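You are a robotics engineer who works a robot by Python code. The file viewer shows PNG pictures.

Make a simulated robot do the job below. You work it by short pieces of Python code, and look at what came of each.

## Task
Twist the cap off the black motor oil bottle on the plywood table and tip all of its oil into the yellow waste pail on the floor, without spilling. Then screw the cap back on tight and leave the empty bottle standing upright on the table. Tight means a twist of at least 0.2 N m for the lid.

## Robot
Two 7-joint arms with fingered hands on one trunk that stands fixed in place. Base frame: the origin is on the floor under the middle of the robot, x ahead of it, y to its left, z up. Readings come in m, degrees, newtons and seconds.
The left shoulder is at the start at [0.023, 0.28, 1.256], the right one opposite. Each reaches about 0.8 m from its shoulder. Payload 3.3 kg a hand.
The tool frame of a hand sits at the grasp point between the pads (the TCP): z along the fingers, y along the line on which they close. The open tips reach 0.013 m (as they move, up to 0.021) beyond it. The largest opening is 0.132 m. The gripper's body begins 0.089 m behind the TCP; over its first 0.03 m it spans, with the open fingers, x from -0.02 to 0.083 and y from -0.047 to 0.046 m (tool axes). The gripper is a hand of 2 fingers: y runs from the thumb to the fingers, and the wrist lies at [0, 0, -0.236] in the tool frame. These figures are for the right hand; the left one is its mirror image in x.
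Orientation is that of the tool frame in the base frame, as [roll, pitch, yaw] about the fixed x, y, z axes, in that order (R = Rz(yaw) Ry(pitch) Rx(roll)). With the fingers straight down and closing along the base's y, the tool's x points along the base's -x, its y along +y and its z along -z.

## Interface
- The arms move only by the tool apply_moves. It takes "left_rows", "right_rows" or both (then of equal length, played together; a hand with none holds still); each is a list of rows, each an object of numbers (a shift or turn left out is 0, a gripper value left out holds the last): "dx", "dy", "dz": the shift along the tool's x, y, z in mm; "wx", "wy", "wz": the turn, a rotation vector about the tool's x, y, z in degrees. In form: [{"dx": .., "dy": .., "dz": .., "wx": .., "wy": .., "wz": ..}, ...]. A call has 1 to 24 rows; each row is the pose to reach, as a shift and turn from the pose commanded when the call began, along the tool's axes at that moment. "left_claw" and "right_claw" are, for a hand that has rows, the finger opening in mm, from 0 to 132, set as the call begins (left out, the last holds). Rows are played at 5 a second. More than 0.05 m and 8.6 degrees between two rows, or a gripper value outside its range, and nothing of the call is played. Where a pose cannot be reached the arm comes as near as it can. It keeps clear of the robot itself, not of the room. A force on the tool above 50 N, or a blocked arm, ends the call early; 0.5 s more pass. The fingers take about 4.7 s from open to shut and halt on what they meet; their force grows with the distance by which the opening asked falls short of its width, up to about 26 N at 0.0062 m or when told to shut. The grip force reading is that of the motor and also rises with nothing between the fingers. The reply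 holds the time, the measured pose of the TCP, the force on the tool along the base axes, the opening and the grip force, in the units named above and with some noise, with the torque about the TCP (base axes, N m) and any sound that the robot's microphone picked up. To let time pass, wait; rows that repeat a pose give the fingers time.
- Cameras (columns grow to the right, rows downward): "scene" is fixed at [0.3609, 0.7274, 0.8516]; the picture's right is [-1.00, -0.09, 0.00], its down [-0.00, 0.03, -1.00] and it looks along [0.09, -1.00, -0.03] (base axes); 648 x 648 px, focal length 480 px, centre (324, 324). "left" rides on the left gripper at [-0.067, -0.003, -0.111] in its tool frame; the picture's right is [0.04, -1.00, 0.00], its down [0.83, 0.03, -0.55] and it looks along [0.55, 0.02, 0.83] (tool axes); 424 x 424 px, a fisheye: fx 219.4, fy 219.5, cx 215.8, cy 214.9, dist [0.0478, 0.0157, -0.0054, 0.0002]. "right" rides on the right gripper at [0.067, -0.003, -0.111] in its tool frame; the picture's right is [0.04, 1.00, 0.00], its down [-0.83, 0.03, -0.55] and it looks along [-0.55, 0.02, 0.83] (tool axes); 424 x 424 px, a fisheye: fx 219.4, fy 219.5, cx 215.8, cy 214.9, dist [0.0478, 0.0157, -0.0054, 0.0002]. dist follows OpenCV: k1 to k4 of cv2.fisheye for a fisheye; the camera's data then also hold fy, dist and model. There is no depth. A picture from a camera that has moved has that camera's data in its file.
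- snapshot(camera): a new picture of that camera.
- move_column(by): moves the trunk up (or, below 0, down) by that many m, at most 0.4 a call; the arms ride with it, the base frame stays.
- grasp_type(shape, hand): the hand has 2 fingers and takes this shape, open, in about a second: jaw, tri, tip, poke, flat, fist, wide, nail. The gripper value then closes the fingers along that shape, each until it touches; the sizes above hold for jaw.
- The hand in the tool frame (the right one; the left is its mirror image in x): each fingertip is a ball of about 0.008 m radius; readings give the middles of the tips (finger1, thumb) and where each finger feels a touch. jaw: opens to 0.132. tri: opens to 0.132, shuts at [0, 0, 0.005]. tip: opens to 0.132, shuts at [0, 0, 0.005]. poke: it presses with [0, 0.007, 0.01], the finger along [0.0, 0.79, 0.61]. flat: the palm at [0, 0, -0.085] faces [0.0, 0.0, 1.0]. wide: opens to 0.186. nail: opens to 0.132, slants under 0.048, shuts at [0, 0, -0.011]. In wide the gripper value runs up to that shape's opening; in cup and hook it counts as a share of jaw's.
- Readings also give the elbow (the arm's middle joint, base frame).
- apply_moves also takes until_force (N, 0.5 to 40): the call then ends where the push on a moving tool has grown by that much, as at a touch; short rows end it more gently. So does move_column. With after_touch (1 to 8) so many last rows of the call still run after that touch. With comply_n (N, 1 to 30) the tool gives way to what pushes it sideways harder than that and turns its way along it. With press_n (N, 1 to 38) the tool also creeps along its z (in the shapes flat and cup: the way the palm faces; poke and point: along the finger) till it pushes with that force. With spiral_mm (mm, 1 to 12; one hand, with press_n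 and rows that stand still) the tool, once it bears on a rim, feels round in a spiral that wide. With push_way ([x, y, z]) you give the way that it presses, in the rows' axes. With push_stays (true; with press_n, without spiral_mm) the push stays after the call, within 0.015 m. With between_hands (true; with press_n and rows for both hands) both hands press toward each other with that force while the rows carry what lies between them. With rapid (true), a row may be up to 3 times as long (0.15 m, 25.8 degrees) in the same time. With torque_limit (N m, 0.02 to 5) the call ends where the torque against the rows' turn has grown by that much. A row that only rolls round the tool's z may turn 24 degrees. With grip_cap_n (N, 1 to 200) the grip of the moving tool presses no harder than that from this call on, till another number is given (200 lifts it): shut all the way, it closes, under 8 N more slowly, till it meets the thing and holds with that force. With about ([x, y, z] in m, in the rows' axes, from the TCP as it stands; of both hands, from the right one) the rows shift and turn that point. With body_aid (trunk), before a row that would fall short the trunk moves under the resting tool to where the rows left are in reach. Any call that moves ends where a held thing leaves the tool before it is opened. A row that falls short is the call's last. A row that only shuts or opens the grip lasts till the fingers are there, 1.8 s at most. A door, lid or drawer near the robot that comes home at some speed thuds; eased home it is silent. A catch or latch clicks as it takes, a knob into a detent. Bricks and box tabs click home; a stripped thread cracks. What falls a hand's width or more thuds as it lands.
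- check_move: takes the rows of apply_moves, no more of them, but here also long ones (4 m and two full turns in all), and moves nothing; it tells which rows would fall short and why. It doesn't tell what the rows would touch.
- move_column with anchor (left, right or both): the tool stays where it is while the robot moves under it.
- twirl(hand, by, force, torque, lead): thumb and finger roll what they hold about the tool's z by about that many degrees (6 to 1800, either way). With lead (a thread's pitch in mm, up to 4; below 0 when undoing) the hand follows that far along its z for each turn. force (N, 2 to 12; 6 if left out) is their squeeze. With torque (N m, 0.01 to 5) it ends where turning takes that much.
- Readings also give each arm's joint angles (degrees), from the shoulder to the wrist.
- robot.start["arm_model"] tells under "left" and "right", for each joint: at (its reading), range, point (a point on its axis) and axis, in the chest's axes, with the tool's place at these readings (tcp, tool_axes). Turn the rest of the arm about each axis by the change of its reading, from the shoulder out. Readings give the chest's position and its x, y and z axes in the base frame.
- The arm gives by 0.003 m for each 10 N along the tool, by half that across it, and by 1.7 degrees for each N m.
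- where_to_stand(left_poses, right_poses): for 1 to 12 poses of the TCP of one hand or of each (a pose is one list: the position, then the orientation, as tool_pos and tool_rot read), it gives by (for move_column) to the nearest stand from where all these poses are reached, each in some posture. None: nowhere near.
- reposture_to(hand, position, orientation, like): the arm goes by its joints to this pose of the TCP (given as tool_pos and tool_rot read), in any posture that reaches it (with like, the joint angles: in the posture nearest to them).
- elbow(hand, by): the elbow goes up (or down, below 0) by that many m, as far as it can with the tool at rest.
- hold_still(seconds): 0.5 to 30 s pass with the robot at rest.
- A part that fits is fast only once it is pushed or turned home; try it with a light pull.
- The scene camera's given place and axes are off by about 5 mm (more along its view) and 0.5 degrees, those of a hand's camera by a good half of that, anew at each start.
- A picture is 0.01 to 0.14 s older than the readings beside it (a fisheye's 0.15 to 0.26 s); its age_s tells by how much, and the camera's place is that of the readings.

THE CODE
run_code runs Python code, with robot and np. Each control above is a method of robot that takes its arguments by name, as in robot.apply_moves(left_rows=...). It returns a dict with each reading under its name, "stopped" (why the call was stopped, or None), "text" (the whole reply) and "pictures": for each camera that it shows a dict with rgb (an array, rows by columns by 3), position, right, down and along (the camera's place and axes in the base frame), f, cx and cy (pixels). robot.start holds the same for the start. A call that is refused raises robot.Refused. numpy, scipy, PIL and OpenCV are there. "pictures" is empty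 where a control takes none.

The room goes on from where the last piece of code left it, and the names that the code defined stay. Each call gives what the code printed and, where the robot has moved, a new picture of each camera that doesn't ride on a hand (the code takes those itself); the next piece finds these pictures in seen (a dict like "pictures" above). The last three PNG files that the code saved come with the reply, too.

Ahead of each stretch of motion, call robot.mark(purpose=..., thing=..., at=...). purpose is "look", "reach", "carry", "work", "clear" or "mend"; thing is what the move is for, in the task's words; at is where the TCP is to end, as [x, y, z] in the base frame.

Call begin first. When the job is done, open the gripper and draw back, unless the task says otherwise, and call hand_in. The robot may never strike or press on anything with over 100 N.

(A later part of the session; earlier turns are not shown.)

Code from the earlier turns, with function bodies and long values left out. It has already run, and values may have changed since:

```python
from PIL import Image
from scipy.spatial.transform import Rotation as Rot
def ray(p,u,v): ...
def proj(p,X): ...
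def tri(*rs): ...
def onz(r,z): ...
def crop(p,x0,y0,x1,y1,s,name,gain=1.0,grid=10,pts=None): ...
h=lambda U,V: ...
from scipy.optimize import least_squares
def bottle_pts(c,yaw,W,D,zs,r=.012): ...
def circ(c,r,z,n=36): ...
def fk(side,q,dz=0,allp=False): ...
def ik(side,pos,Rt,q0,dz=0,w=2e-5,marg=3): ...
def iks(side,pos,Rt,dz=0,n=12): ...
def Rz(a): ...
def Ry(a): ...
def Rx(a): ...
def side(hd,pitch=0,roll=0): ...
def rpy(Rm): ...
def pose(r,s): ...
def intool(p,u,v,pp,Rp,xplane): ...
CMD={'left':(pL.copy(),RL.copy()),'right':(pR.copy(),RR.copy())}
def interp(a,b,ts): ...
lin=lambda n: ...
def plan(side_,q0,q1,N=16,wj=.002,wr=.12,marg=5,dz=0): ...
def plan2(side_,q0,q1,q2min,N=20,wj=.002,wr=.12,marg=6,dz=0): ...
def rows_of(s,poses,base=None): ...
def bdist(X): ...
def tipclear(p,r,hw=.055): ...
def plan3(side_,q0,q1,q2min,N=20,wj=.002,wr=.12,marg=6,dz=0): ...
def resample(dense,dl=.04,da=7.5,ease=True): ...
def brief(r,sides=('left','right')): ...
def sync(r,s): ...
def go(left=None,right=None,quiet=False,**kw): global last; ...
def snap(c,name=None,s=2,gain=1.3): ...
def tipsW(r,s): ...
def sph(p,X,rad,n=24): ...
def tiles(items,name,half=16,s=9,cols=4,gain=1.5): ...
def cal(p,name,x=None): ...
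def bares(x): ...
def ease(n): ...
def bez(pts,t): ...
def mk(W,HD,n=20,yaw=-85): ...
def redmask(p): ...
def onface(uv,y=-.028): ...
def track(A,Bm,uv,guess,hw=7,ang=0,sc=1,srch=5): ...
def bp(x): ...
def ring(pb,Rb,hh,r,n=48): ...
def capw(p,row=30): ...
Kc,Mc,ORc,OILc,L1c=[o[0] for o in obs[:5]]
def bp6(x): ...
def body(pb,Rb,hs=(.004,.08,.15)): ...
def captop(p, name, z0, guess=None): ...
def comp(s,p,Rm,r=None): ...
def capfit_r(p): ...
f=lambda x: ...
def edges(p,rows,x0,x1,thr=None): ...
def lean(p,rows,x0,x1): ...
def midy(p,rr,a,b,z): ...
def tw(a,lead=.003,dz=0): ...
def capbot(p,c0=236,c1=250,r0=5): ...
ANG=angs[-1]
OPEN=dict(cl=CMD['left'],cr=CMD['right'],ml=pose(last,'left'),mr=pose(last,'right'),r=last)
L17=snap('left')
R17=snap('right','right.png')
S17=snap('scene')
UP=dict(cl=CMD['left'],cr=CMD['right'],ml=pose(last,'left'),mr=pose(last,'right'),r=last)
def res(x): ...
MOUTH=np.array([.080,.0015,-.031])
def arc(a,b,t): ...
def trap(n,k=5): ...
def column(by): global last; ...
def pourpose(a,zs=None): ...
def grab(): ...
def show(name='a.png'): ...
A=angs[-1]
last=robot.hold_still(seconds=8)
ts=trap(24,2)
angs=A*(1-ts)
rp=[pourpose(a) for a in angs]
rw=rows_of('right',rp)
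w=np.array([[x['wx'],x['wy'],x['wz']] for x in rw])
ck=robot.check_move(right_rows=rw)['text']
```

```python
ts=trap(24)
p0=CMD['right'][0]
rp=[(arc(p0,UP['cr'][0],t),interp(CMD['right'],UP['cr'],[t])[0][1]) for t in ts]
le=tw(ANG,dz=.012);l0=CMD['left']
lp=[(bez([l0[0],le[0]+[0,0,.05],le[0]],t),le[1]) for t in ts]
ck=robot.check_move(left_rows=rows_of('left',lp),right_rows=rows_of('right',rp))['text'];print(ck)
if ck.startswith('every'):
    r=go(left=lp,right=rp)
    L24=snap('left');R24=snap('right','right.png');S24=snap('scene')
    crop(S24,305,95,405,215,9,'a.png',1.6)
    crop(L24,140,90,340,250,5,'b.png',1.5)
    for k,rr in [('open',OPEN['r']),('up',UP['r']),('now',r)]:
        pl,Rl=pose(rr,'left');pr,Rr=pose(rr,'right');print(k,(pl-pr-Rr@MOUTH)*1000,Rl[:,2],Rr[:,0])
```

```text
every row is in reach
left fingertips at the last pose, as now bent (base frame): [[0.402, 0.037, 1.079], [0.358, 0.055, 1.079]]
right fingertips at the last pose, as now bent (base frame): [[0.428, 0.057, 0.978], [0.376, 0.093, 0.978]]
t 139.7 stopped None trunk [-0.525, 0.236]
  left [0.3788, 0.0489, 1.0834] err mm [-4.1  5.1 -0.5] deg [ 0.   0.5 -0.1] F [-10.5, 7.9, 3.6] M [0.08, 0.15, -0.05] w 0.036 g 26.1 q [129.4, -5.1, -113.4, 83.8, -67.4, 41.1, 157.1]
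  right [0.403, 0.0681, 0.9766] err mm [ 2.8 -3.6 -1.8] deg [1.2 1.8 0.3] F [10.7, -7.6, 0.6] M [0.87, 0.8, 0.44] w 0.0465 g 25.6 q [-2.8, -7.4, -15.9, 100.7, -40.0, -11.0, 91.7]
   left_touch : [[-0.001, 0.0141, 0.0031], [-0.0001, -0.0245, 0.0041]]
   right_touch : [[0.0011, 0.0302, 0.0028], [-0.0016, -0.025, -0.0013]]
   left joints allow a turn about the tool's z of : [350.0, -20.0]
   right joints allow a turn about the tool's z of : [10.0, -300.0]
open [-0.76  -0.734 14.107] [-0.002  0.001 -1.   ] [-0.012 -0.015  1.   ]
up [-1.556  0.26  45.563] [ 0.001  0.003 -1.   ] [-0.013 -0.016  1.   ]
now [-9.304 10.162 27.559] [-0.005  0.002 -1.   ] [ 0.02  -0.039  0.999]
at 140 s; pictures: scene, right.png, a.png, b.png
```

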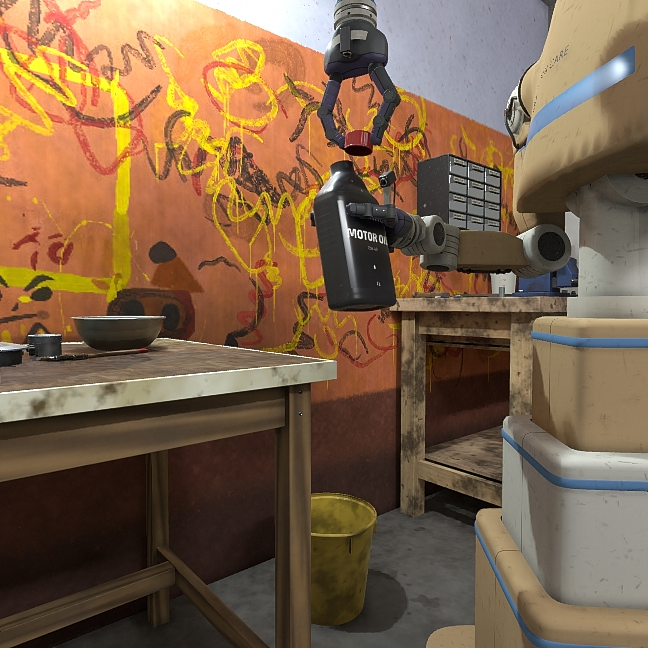

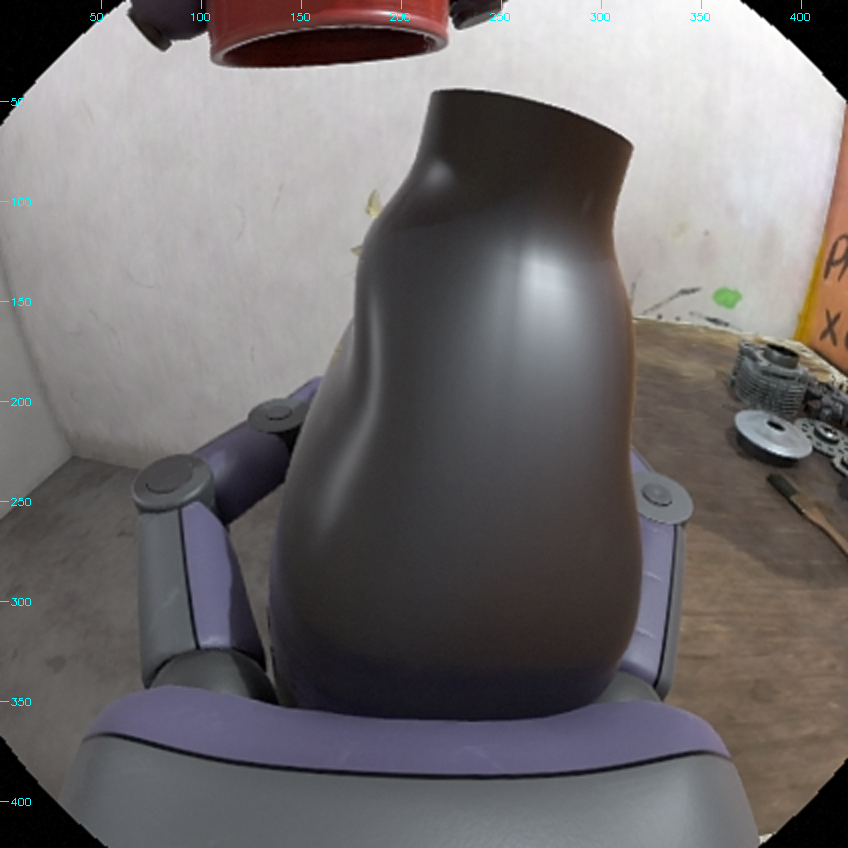

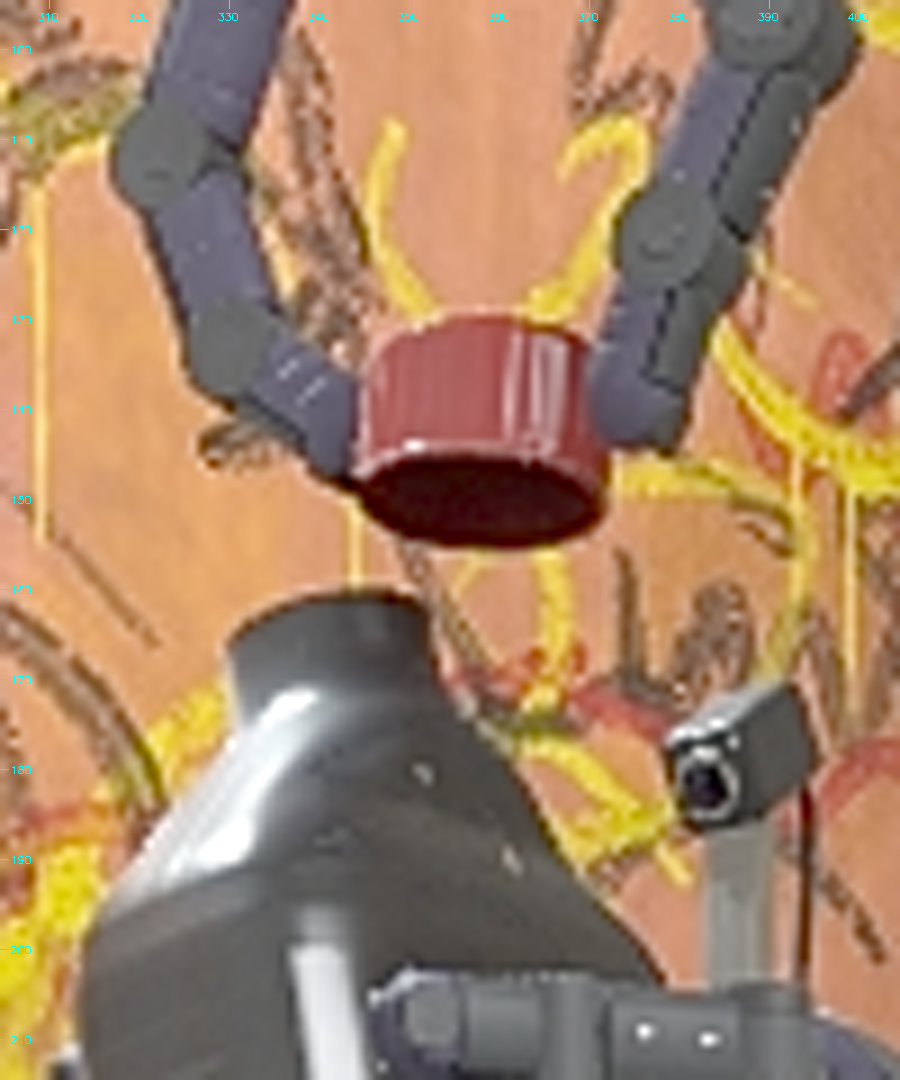

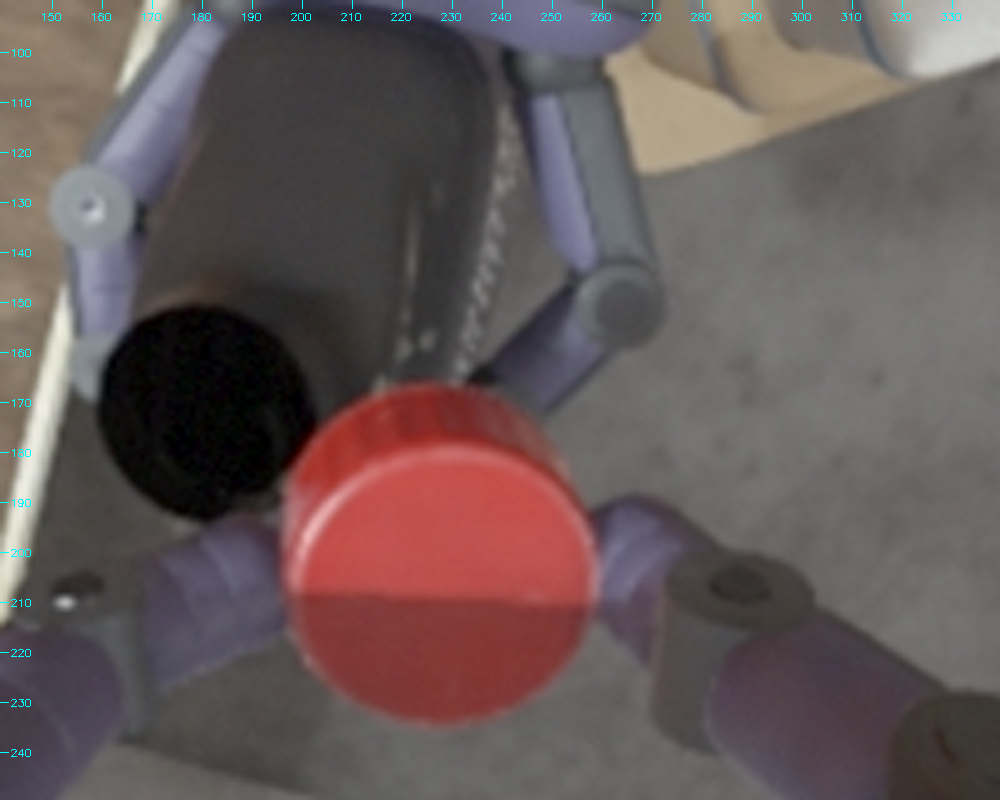

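```python
l0=CMD['left'];d=np.array([-.8,.6,0])
robot.mark(purpose='mend',thing='cap caught on the bottle neck',at=(l0[0]+d*.032+[0,0,.02]).tolist())
lp=[(l0[0]+d*a+[0,0,z],l0[1]) for a,z in [(.003,0),(.008,0),(.014,0),(.02,0),(.026,.001),(.030,.004),(.032,.010),(.032,.016),(.032,.02)]]
r=go(left=lp);print(r['left_fingertips'],r['right_fingertips'])
L25=snap('left');R25=snap('right','right.png');S25=snap('scene')
crop(S25,295,95,415,315,5,'a.png',1.6)
crop(L25,140,90,340,250,5,'b.png',1.5)
```

```text
t 141.9 stopped None trunk [-0.525, 0.236]
  left [0.3552, 0.064, 1.1044] err mm [-2.1  1.   0.5] deg [-0.3 -0.1 -0.2] F [0.3, 0.3, -0.5] M [-0.01, 0.0, 0.03] w 0.0345 g 25.9 q [132.1, 0.8, -108.3, 93.1, -69.5, 39.8, 161.0]
  right [0.4, 0.0719, 0.979] err mm [-0.2  0.2  0.6] deg [-0.1  0.2  0. ] F [0.4, 0.4, -0.3] M [0.03, -0.02, 0.05] w 0.046 g 25.8 q [-3.5, -7.9, -16.8, 101.5, -39.1, -11.9, 89.1]
   left_touch : [[-0.0001, 0.0171, 0.0038], [0.0001, -0.0207, 0.0041]]
   right_touch : [[0.0005, 0.029, 0.0032], [-0.0005, -0.0261, -0.0007]]
   left joints allow a turn about the tool's z of : [360.0, -10.0]
[[0.0002, 0.0231, 0.0045], [-0.0002, -0.0253, 0.0042]] [[0.0007, 0.0313, 0.0051], [0.0, -0.0292, 0.0037]]
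at 142 s; pictures: scene, right.png, a.png, b.png
```

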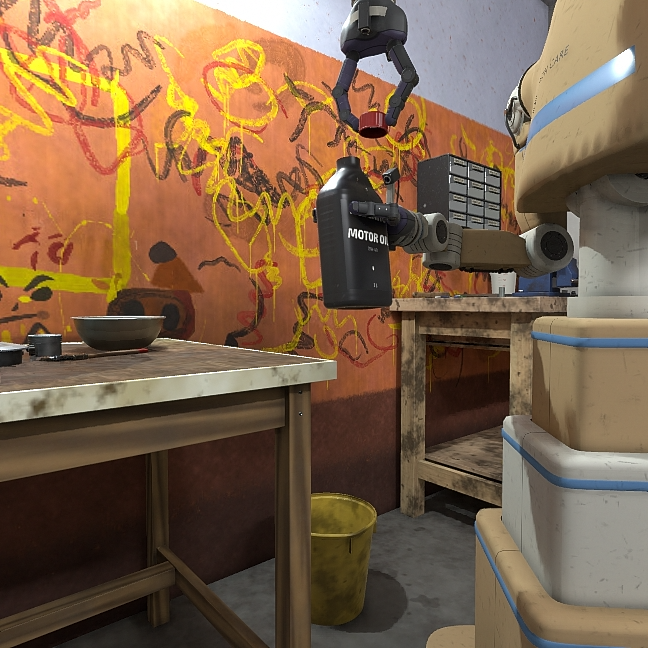

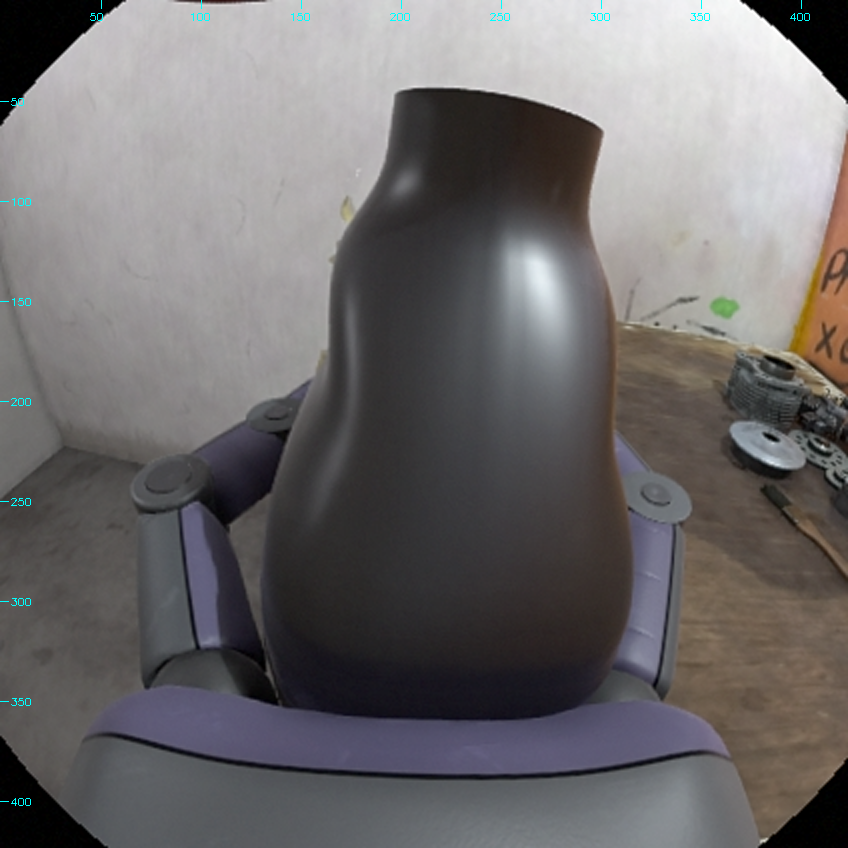

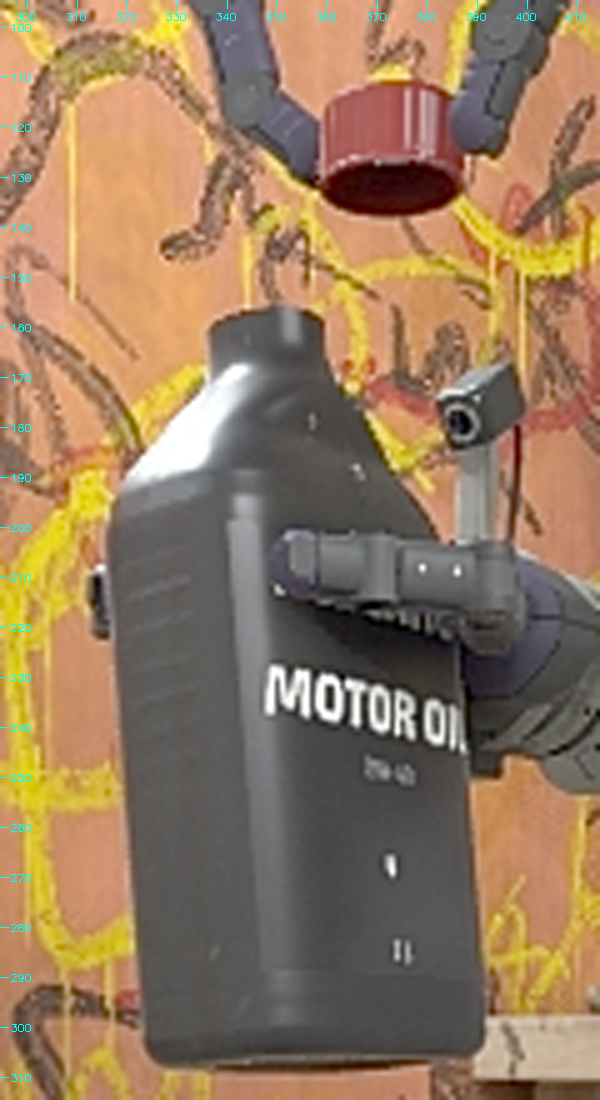

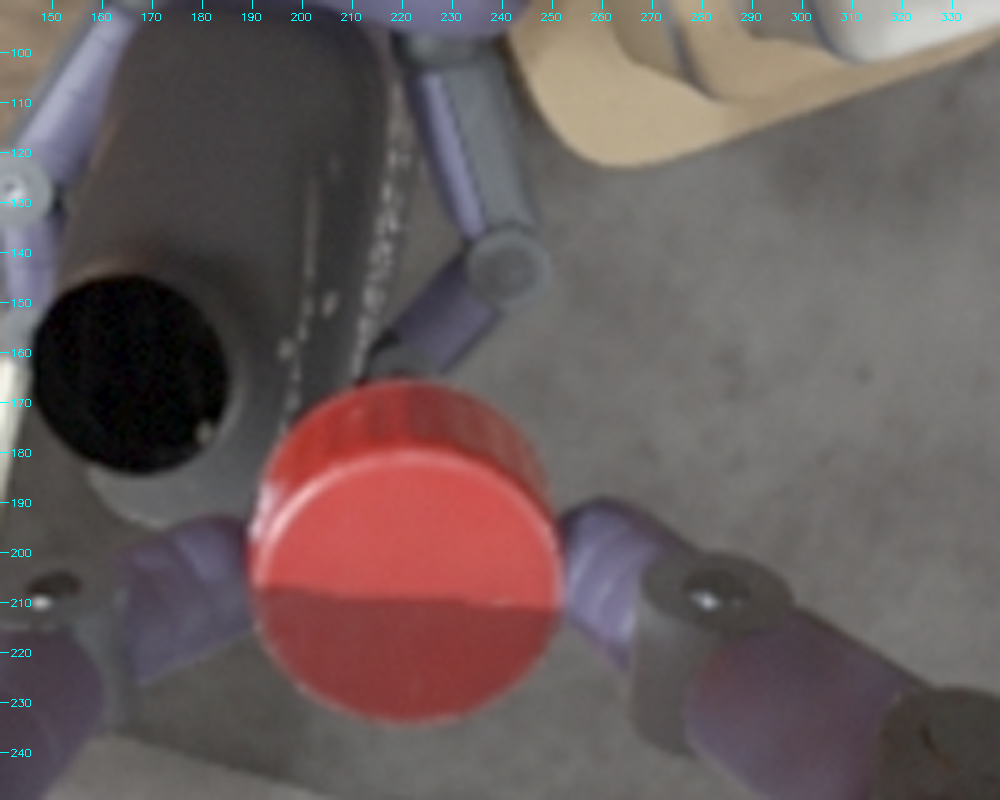

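```python
from scipy.ndimage import map_coordinates, gaussian_filter
def edge(p,pt,n,L=4,ch='lum',sign=1):
    a=p['rgb'].astype(float);g={'lum':a.mean(2),'red':a[...,0],'rg':a[...,0]-a[...,1],'g':a[...,1]}[ch]
    n=np.array(n,float);n/=np.linalg.norm(n);t=np.array([-n[1],n[0]]);s=np.arange(-L,L+.01,.1)
    prof=np.mean([map_coordinates(g,[pt[1]+s*n[1]+k*t[1],pt[0]+s*n[0]+k*t[0]],order=1) for k in(-1,-.5,0,.5,1)],0)
    d=sign*np.gradient(gaussian_filter(prof,7));d[:4]=d[-4:]=-1e9;return np.array(pt)+n*s[d.argmax()]
MH=.2105
def curve(kind,pb,Rb):
    if kind[0]=='r': return ring(pb,Rb,kind[1],kind[2],240)
    a=np.linspace(0,2*np.pi,360,endpoint=False);c,s=np.cos(a),np.sin(a);e=2/4.5
    return pb+np.stack([np.full(360,kind[1]),.0285*np.sign(s)*abs(s)**e,.0565*np.sign(c)*abs(c)**e],1)@Rb.T
from scipy.spatial import ConvexHull
def hulld(P_,pt):
    eq=ConvexHull(P_).equations;return (eq[:,:2]@pt+eq[:,2]).max()
NECK=[('r',MH,.0164),('r',MH-.012,.0164)];BODY=[('b',.15),('b',.002)]
spec=[ # cam, model, ref pt, now pt, normal, weight
('right',NECK,(165.5,60),(196,58),(-1,0),2),('right',NECK,(269.5,62),(299,74),(1,0),2),
('right',NECK,(180,45.5),(208,44),(0,-1),2),('right',NECK,(218,43),(250,46),(0,-1),2),('right',NECK,(257,48),(288,57),(.3,-1),2),
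('right',BODY,(120,280),(130,285),(-1,0),1),('right',BODY,(305,285),(316.5,290),(1,0),1),
('scene',NECK,(341.7,162),(336.5,164),(-1,0),2),('scene',NECK,(365,162),(359.5,163),(1,0),2),('scene',NECK,(353.5,154.5),(348,156),(0,-1),2),
('scene',BODY,(317,290),(322.5,290),(-1,0),2),('scene',BODY,(386.3,288),(391,288),(1,0),2),('scene',BODY,(317.3,245),(319.5,245),(-1,0),2),('scene',BODY,(387,265),(390,265),(1,0),2),
('scene',BODY,(330,307),(335,308),(0,1),2),('scene',BODY,(350,307),(355,308),(0,1),2),('scene',BODY,(374,307),(379,307),(0,1),2)]
ref={'right':R17,'scene':S17,'left':L17};now={'right':R25,'scene':S25,'left':L25}
E=[]
for c,m,a,b,n,w in spec:
    ch='red' if c=='scene' else 'lum'
    if c=='right' and m is BODY: E.append((np.array(a,float),np.array(b,float)));continue
    E.append((edge(ref[c],a,n,3,ch),edge(now[c],b,n,3,ch)))
marks=[(Mc,(349.5,235),(352,232.5)),(ORc,(367,239),(369.5,236)),(onface((263.7,313),-.029),(370.2,251.3),(372.5,248.7)),(onface((263.7,343.3),-.029),(370,287.3),(375,284.7))]
MK=[(X,np.array(a),track(S17,S25,a,b,hw=6,ang=-4,srch=2)[0]) for X,a,b in marks];print([m[2] for m in MK])
pr,Rr=UP['mr'];Rb0=side(55+1.5);pb0=pr+Rr@MOUTH-Rb0@[MH,0,0]
def resid(pb,Rb,pics,k):
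    o=[w*hulld(proj(cal(pics[c],c),np.vstack([curve(x,pb,Rb) for x in m])),e[k]) for (c,m,a,b,n,w),e in zip(spec,E)]
    for m in MK: o+=list(1.5*(proj(cal(pics['scene'],'scene'),pb+Rb@m[0])[0]-m[1+k]))
    return np.array(o)
def mv(x):
    Q=Rot.from_rotvec(np.radians(x[3:])).as_matrix();m=pb0+Rb0@[MH,0,0];return m+x[:3]/1000+Q@(pb0-m),Q@Rb0
s0=least_squares(lambda x:resid(*mv(x),ref,0),np.zeros(6),diff_step=None);print('ref abs',s0.x,s0.fun.round(1))
r0=resid(pb0,Rb0,ref,0)
s1=least_squares(lambda x:resid(*mv(x),now,1)-r0,np.zeros(6));print('delta',s1.x,s1.fun.round(1),np.sqrt(np.diag(np.linalg.inv(s1.jac.T@s1.jac))))
pb,Rb=mv(s1.x)
crop(R25,100,0,340,360,3,'a.png',1.6,pts=[e[1] for e,sp in zip(E,spec) if sp[0]=='right'])
crop(R17,100,0,340,360,3,'c.png',1.6,pts=[e[0] for e,sp in zip(E,spec) if sp[0]=='right'])
crop(L25,120,70,280,250,5,'b.png',1.8,pts=proj(cal(L25,'left'),np.vstack([curve(k,pb,Rb)[::5] for k in [NECK[0]]+BODY])))
```

```text
[array([350.825, 232.415]), array([368.359, 236.414]), array([372.191, 249.056]), array([376.009, 284.797])]
ref abs [-3.952 -2.687 -0.993  0.79  -0.675 -0.724] [ 2.5  1.  -0.4  0.1 -0.2 -0.5  1.2  1.9 -1.6  0.3 -0.5  0.8  0.4  0.6  0.9  0.4 -0.1  1.7  1.3  2.7  0.6 -0.6  0.6 -1.4  1.2]
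delta [ 8.016 -6.359 -0.709  3.367  4.979 -0.097] [-0.5  0.3  1.8 -1.1 -1.2  1.4  1.8  0.3 -0.8 -0.3  0.1 -0.2 -0.2 -0.4 -1.3 -0.4 -0.4  0.1  0.5  0.   0.5  0.7 -0.2 -0.6 -0.1] [0.277 0.31  0.107 0.298 0.147 0.36 ]
at 142 s; pictures: a.png, c.png, b.png
```

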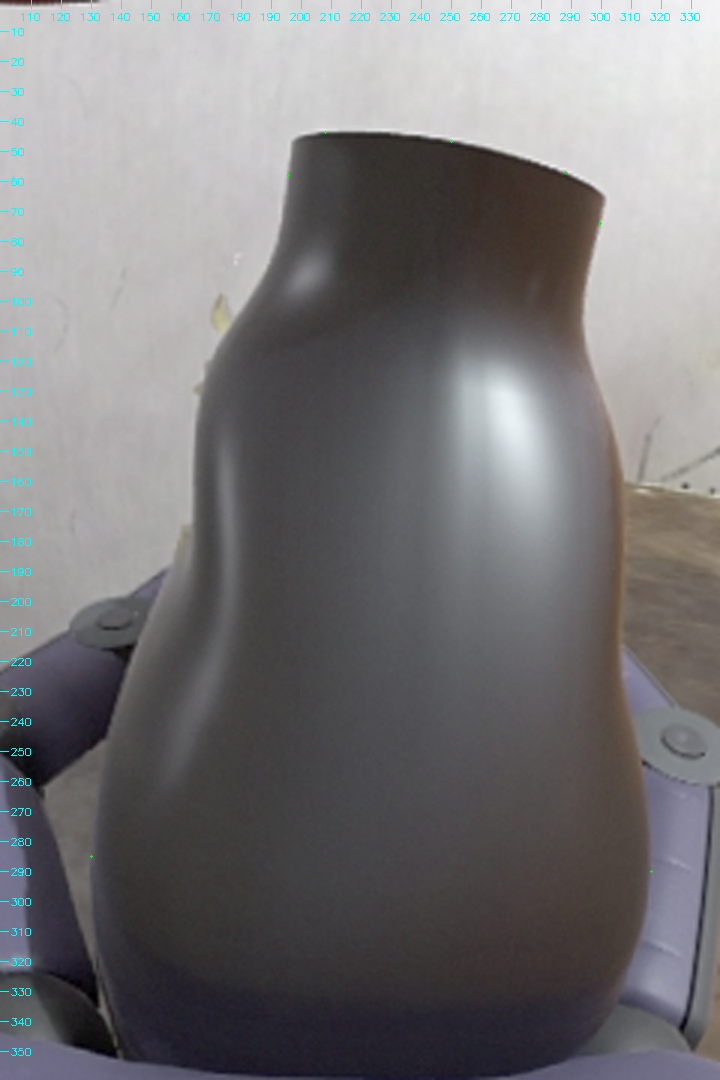

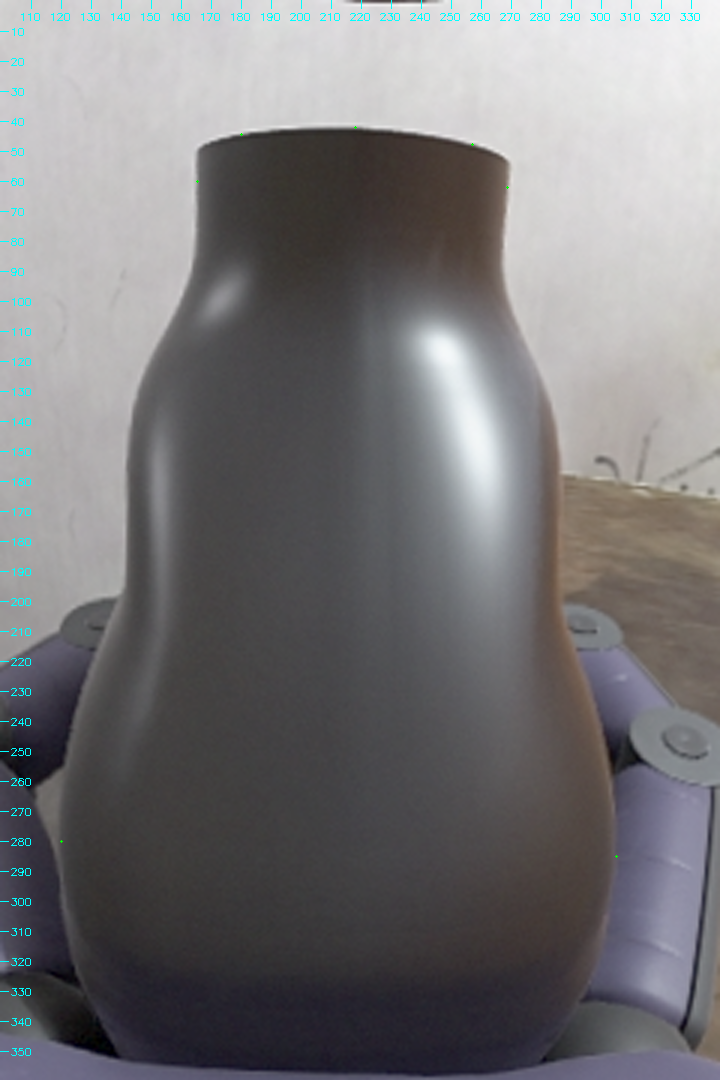

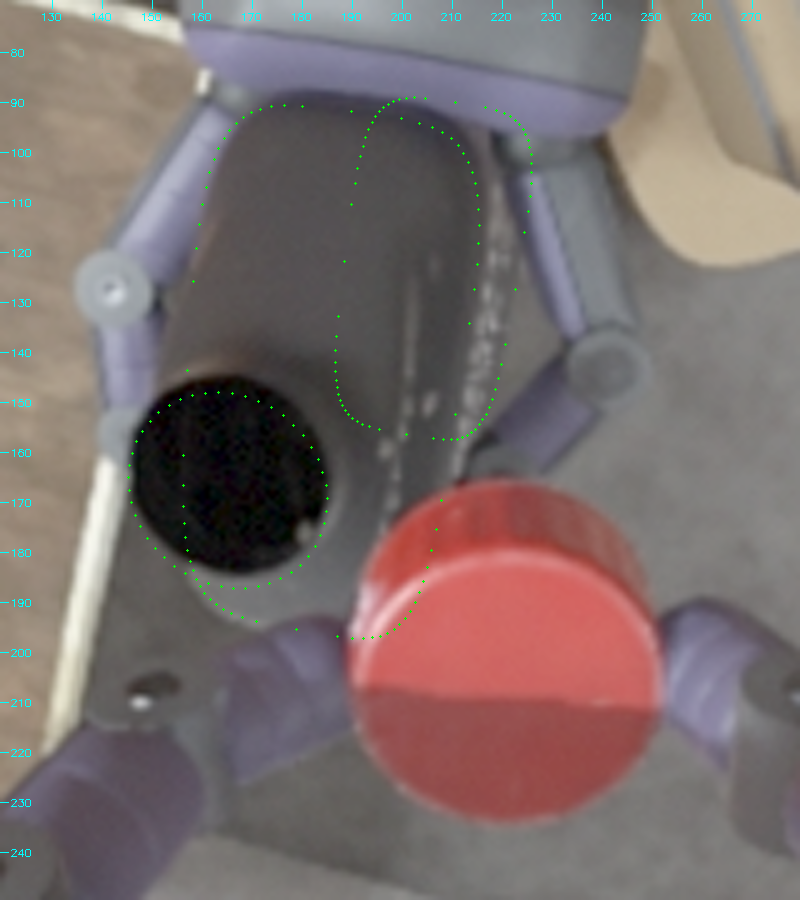

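```python
# cap model in its own frame: x up, origin at cap middle
CAPR=[('r',-.0108,.0193),('r',.009,.019),('r',.0108,.0176)]
def cap0(rr):
    pl,Rl=pose(rr,'left');return pl+Rl@[0,0,.0063],Rl@np.array([[0,0,1],[0,1,0],[-1,0,0.]])
def capmv(rr,x):
    p,Rm=cap0(rr);Rl=pose(rr,'left')[1];return p+Rl@x[:3]/1000,Rot.from_rotvec(Rl@np.radians([x[3],x[4],0])).as_matrix()@Rm
def capedges(pics,rr,x,Ls=3):
    o=[]
    for c,angs in [('left',[-150,-135,-120,-105,-90,-75,-60,-45,-30,0,20,40,60,75,90,105,120,140,160,180]),('scene',[55,65,75,82,90,98,105,115,125,-80,-90,-100])]:
        P_=proj(cal(pics[c],c),np.vstack([curve(k,*capmv(rr,x)) for k in CAPR]))
        for a in angs:
            n=np.array([np.cos(np.radians(a)),np.sin(np.radians(a))]);pt=P_[(P_@n).argmax()]
            o.append((c,edge(pics[c],pt,n,Ls,'red' if c=='left' else 'g',-1 if c=='left' else 1)))
    return o
def capres(pics,rr,x,Ed):
    H={c:ConvexHull(proj(cal(pics[c],c),np.vstack([curve(k,*capmv(rr,x)) for k in CAPR]))).equations for c in('left','scene')}
    return np.array([(H[c][:,:2]@(pt-(x[5:7] if c=='scene' else 0))+H[c][:,2]).max() for c,pt in Ed])
def capsolve(pics,rr,r0=0,x0=None):
    x=np.zeros(7) if x0 is None else x0.copy();xp=x.copy()
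    for it in range(2):
        Ed=capedges(pics,rr,x,3.5 if it==0 else 2.5)
        s=least_squares(lambda x:np.r_[capres(pics,rr,x,Ed)-r0,(x[5:7]-xp[5:7])*.5],x,loss='soft_l1',f_scale=.3);x=s.x
    return x,s.fun[:-2],Ed
xr,fr_,Ed0=capsolve(ref,UP['r']);print('ref',xr,fr_.round(1))
xn,fn,Ed1=capsolve(now,last,fr_,xr);print('now',xn,xn-xr,fn.round(1))
tiles([(L17,(220,200),[p for c,p in Ed0 if c=='left']),(L25,(220,200),[p for c,p in Ed1 if c=='left'])],'a.png',half=42,s=7,cols=2)
tiles([(S17,(353,130),[p for c,p in Ed0 if c=='scene']),(S25,(373,124),[p for c,p in Ed1 if c=='scene'])],'b.png',half=24,s=12,cols=2)
```

```text
ref [-3.548 -0.108 -1.412 -0.798 -0.92  -0.331  2.064] [ 0.1  0.1  0.   0.   0.2  0.   0.1  0.1 -0.3 -2.1  0.   0.2  0.1  0.   0.2  0.2 -0.1  0.  -0.1 -0.9 -0.   0.  -0.  -0.  -0.   0.1  0.1  0.1  0.
  0.1  0.2 -0.3]
now [-2.875 -1.143 -2.094 -0.725  2.953 -0.157  1.919] [ 0.673 -1.035 -0.682  0.074  3.873  0.174 -0.145] [ 0.5 -0.4 -0.1 -0.3 -0.3  1.   0.6  0.4 -1.2  0.1 -1.9 -0.1  0.   0.4  0.1 -0.3  0.3 -0.3  0.1  0.   0.1 -0.  -0.1  0.  -0.1 -0.  -0.   0.   0.
  0.  -0.2  0.1]
at 142 s; pictures: a.png, b.png
```

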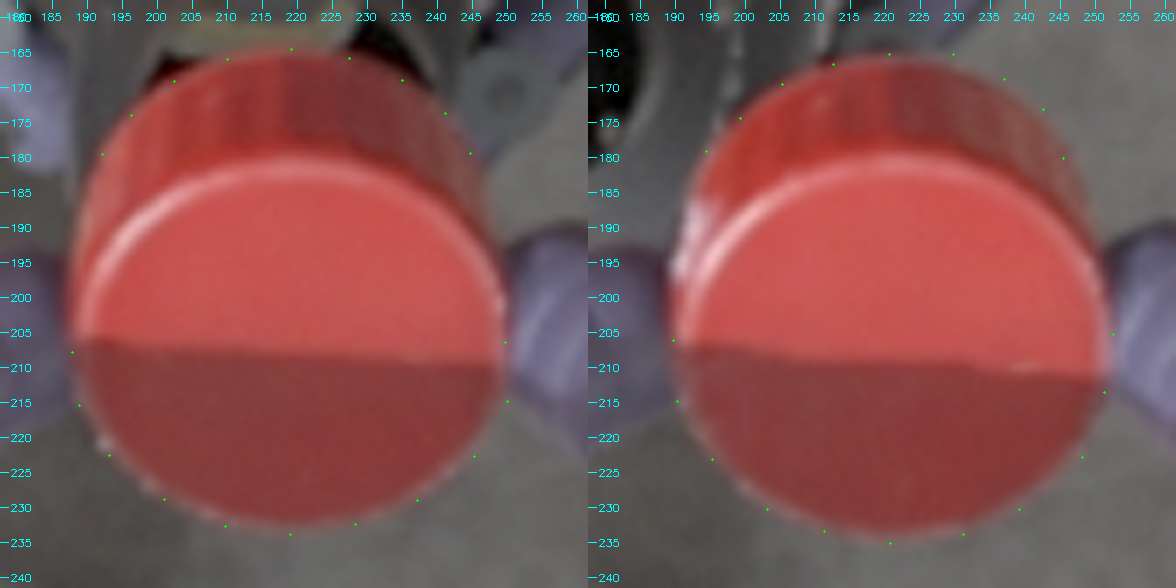

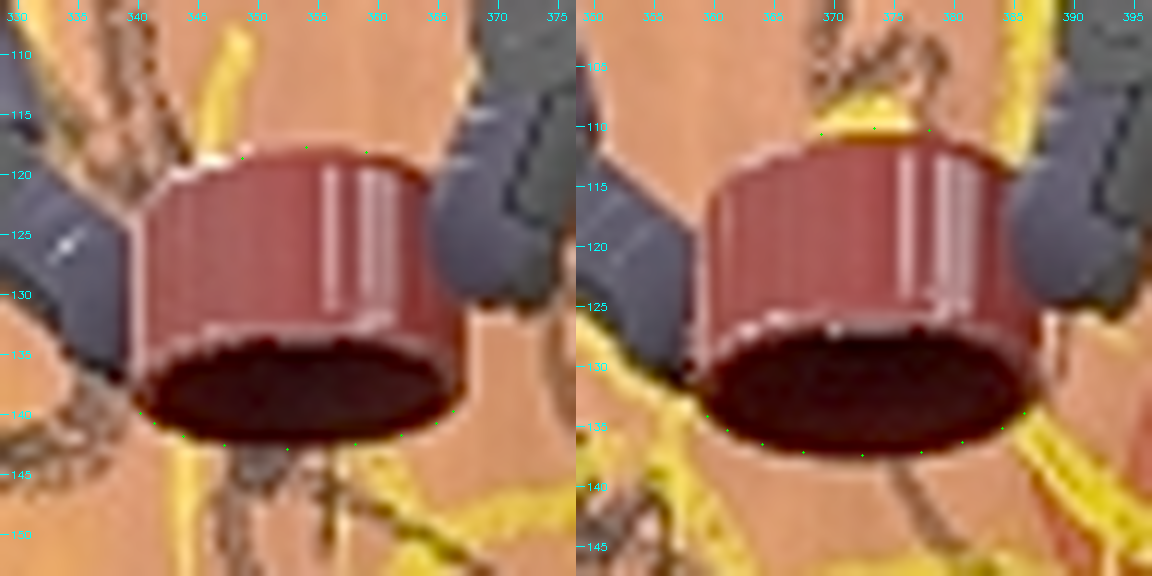

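```python
def T(p,Rm): M_=np.eye(4);M_[:3,:3]=Rm;M_[:3,3]=p;return M_
def unT(M_): return M_[:3,3].copy(),M_[:3,:3].copy()
inv=np.linalg.inv
Db=T(pb0,Rb0)@inv(T(*mv(s1.x)))
rt=unT(Db@T(*CMD['right']))
BOT_IN_HAND=inv(T(*pose(last,'right')))@T(*mv(s1.x))
dx=np.array([.7,-1.05,-.4,0,3.2])
CAP_IN_HAND=inv(T(*pose(last,'left')))@T(*capmv(last,dx))
CAP_UP=T(*cap0(UP['r']));CAP_OPEN=T(*cap0(OPEN['r']))
lt=comp('left',*unT(CAP_UP@inv(CAP_IN_HAND)))
lp=interp(CMD['left'],lt,ease(7));rp=interp(CMD['right'],rt,ease(7))
ck=robot.check_move(left_rows=rows_of('left',lp),right_rows=rows_of('right',rp))['text'];print(ck)
robot.mark(purpose='carry',thing='cap onto the oil bottle',at=OPEN['ml'][0].tolist())
r=go(left=lp,right=rp)
L26=snap('left');R26=snap('right');S26=snap('scene')
def rel(rr):
    c=T(*pose(rr,'left'))@CAP_IN_HAND;b=T(*pose(rr,'right'))@BOT_IN_HAND
    return ((c[:3,3]-(b@[MH,0,0,1])[:3])*1000).round(1),np.degrees(c[:2,0]).round(1),np.degrees(b[:2,0]).round(1)
print(rel(r),'ref',(CAP_UP[:3,3]-pb0-Rb0@[MH,0,0])*1000)
def pair(a,b,box,s,name,gain=1.6,grid=10):
    crop(a,*box,s,'/tmp/1.bmp',gain,grid);crop(b,*box,s,'/tmp/2.bmp',gain,grid)
    Image.fromarray(np.hstack([np.array(Image.open('/tmp/1.bmp')),np.array(Image.open('/tmp/2.bmp'))])).save(name)
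pair(S17,S26,(305,105,405,315),6,'a.png')
pair(L17,L26,(165,85,285,245),6,'b.png',1.8)
pair(R17,R26,(90,0,350,360),2,'c.png',1.5,50)
```

```text
every row is in reach
left fingertips at the last pose, as now bent (base frame): [[0.403, 0.037, 1.099], [0.358, 0.055, 1.099]]
right fingertips at the last pose, as now bent (base frame): [[0.427, 0.059, 0.981], [0.377, 0.093, 0.975]]
t 144.4 stopped None trunk [-0.525, 0.236]
  left [0.3816, 0.0459, 1.1029] err mm [-2.4  2.1 -0.5] deg [-0.1 -0.4  0.1] F [-0.4, 0.5, -0.3] M [0.02, 0.01, 0.01] w 0.0346 g 25.8 q [130.2, -3.3, -112.0, 81.8, -68.6, 43.3, 154.6]
  right [0.3984, 0.0733, 0.9801] err mm [-0.7 -0.1  1.7] deg [ 0.2 -0.  -0.3] F [0.2, 0.3, -0.7] M [0.01, 0.02, -0.04] w 0.046 g 25.9 q [-3.5, -7.0, -18.0, 101.3, -37.8, -10.7, 83.3]
   left_touch : [[-0.0001, 0.0189, 0.0047], [-0.0003, -0.0204, 0.0044]]
   right_touch : [[-0.0005, 0.0291, 0.0033], [-0.0017, -0.0263, -0.0009]]
   left joints allow a turn about the tool's z of : [350.0, -20.0]
   right joints allow a turn about the tool's z of : [10.0, -290.0]
(array([-0.9,  2.1, 37.4]), array([-0.4, -0.4]), array([-0.2, -0.3])) ref [-1.548  0.281 39.263]
at 144 s; pictures: scene, a.png, b.png, c.png
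```

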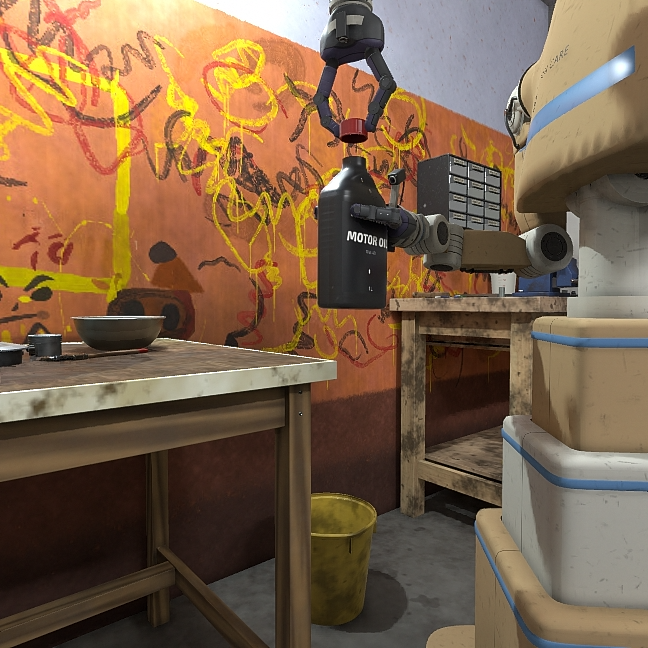

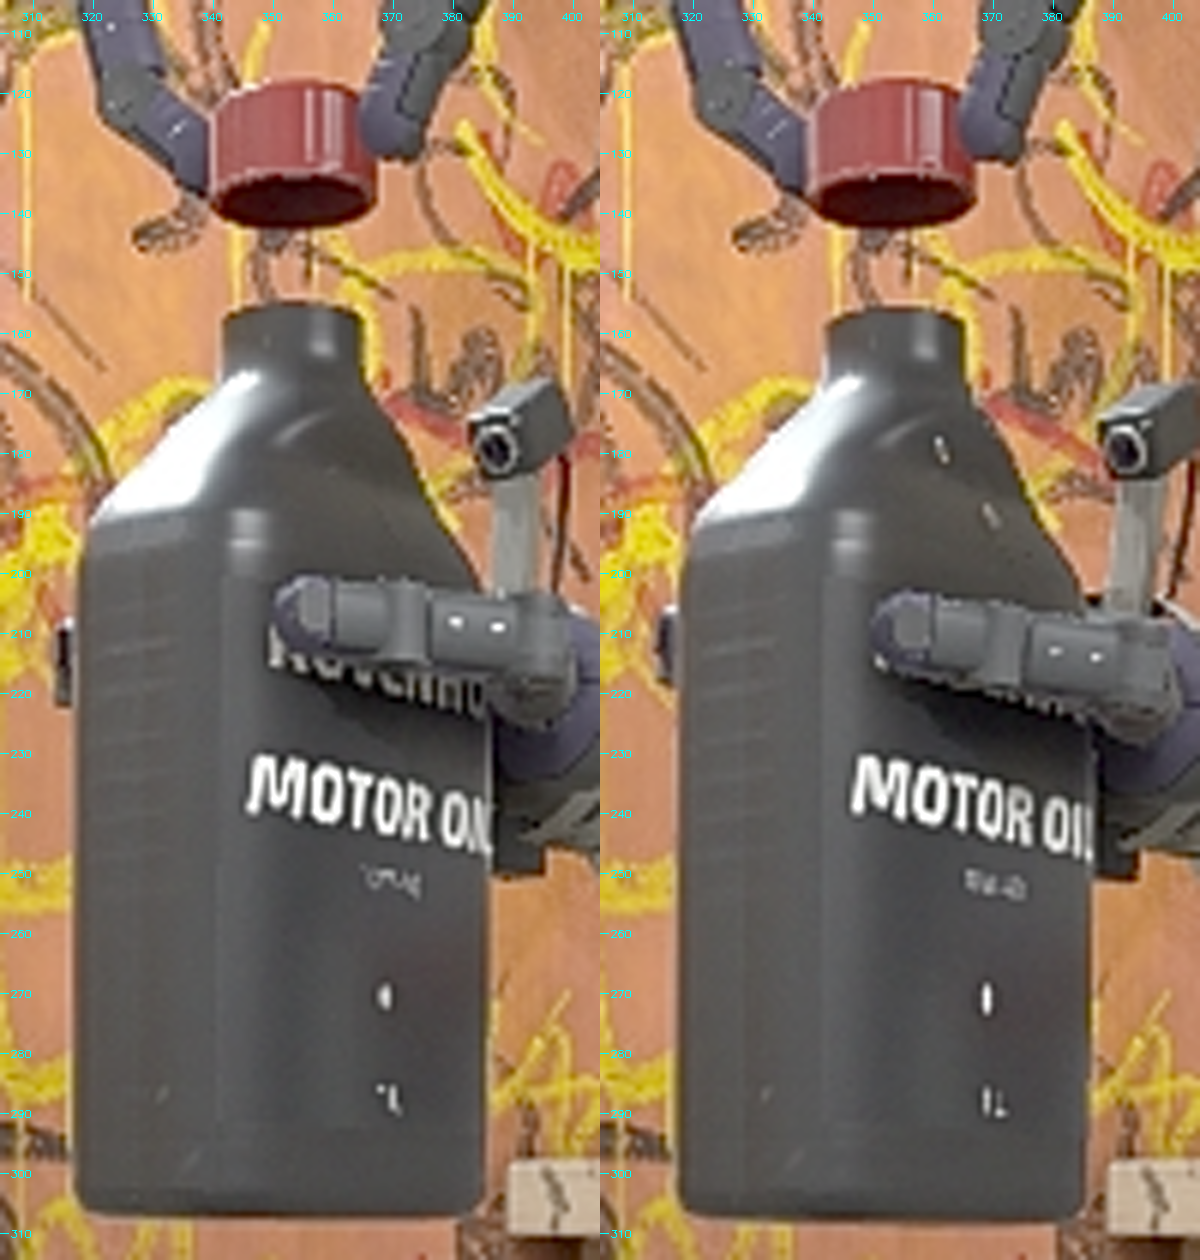

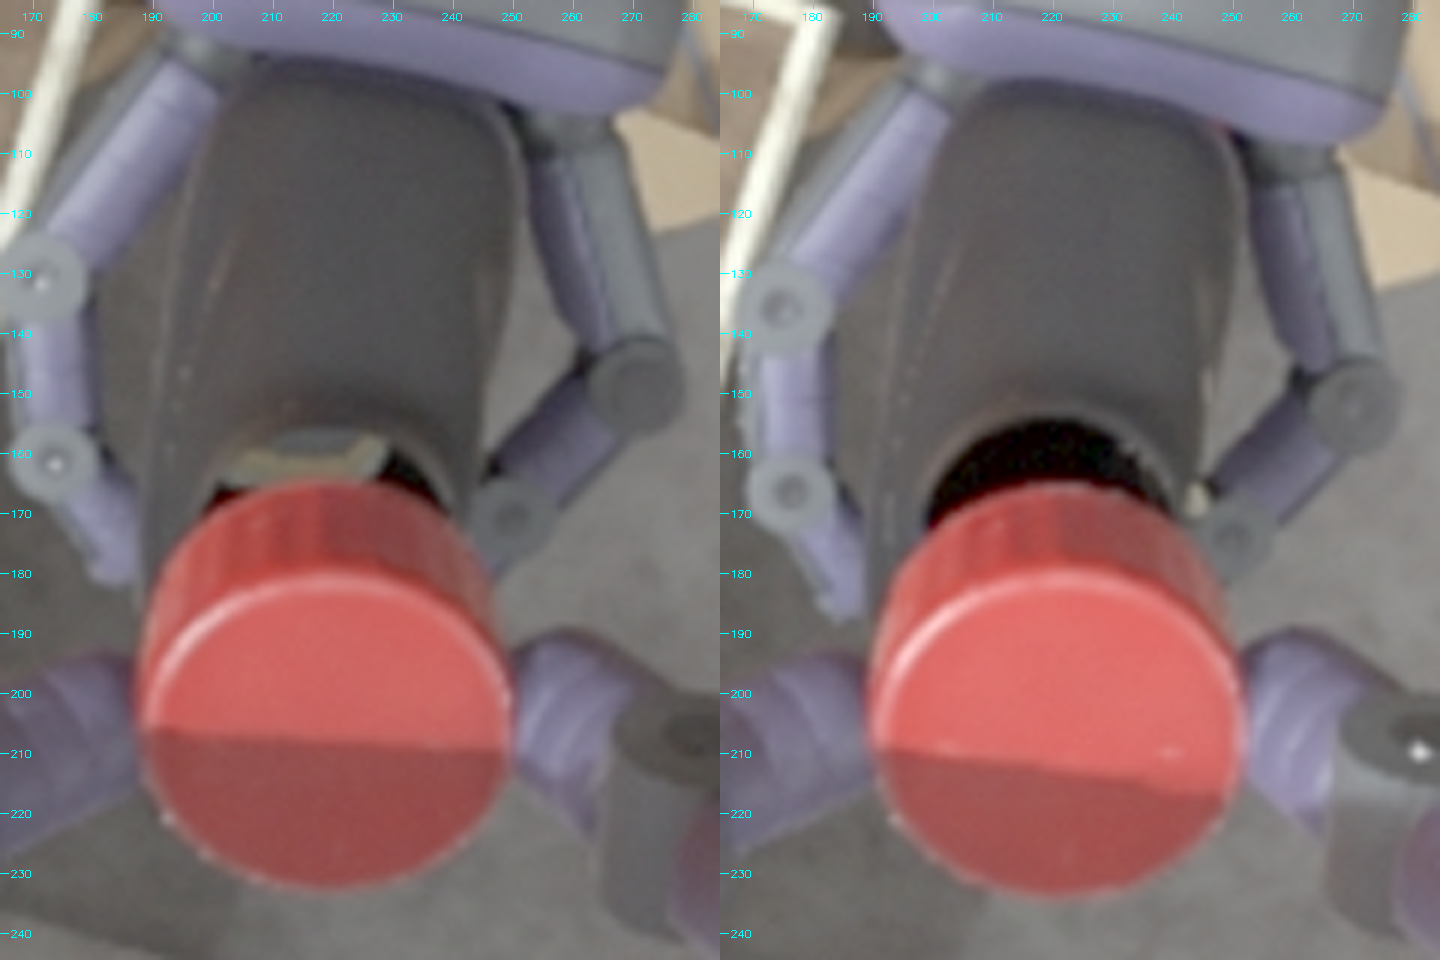

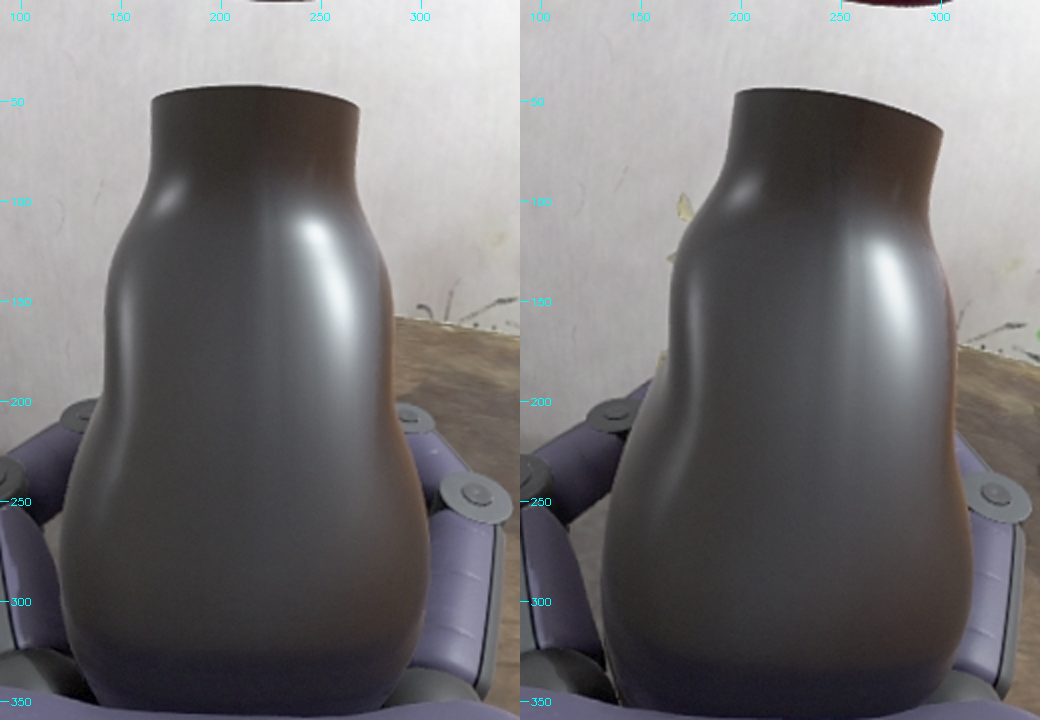

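```python
p,Rm=CMD['left']
r=go(left=[(p+np.array([-.0003,-.0027,0])*a+[0,0,z],Rm) for a,z in [(.5,-.002),(1,-.007),(1,-.010)]])
L27=snap('left');R27=snap('right');S27=snap('scene');print(rel(r))
crop(S27,325,115,385,185,12,'a.png',1.6)
crop(R27,170,0,340,100,6,'c.png',1.7)
crop(L27,165,125,285,245,6,'b.png',1.8)
```

```text
t 145.5 stopped None trunk [-0.525, 0.236]
  left [0.3821, 0.0436, 1.0932] err mm [-1.6  2.5 -0.2] deg [-0.1 -0.3  0.1] F [0.4, 0.2, -0.3] M [0.01, 0.01, 0.01] w 0.0346 g 26.3 q [128.8, -3.7, -111.8, 82.0, -68.1, 41.8, 155.4]
  right [0.3985, 0.0731, 0.9797] err mm [-0.6 -0.3  1.3] deg [ 0.1 -0.1 -0.1] F [0.5, -1.0, 0.0] M [0.0, 0.0, 0.01] w 0.046 g 26.1 q [-3.5, -7.0, -18.0, 101.2, -37.9, -10.7, 83.3]
   left_touch : [[0.0004, 0.0177, 0.0037], [0.0, -0.021, 0.0039]]
   right_touch : [[-0.0003, 0.0285, 0.0039], [0.0005, -0.0263, -0.0009]]
   left joints allow a turn about the tool's z of : [350.0, -20.0]
(array([-0.5, -0. , 28. ]), array([-0.3, -0.4]), array([-0.2, -0.2]))
at 145 s; pictures: scene, a.png, c.png, b.png
```

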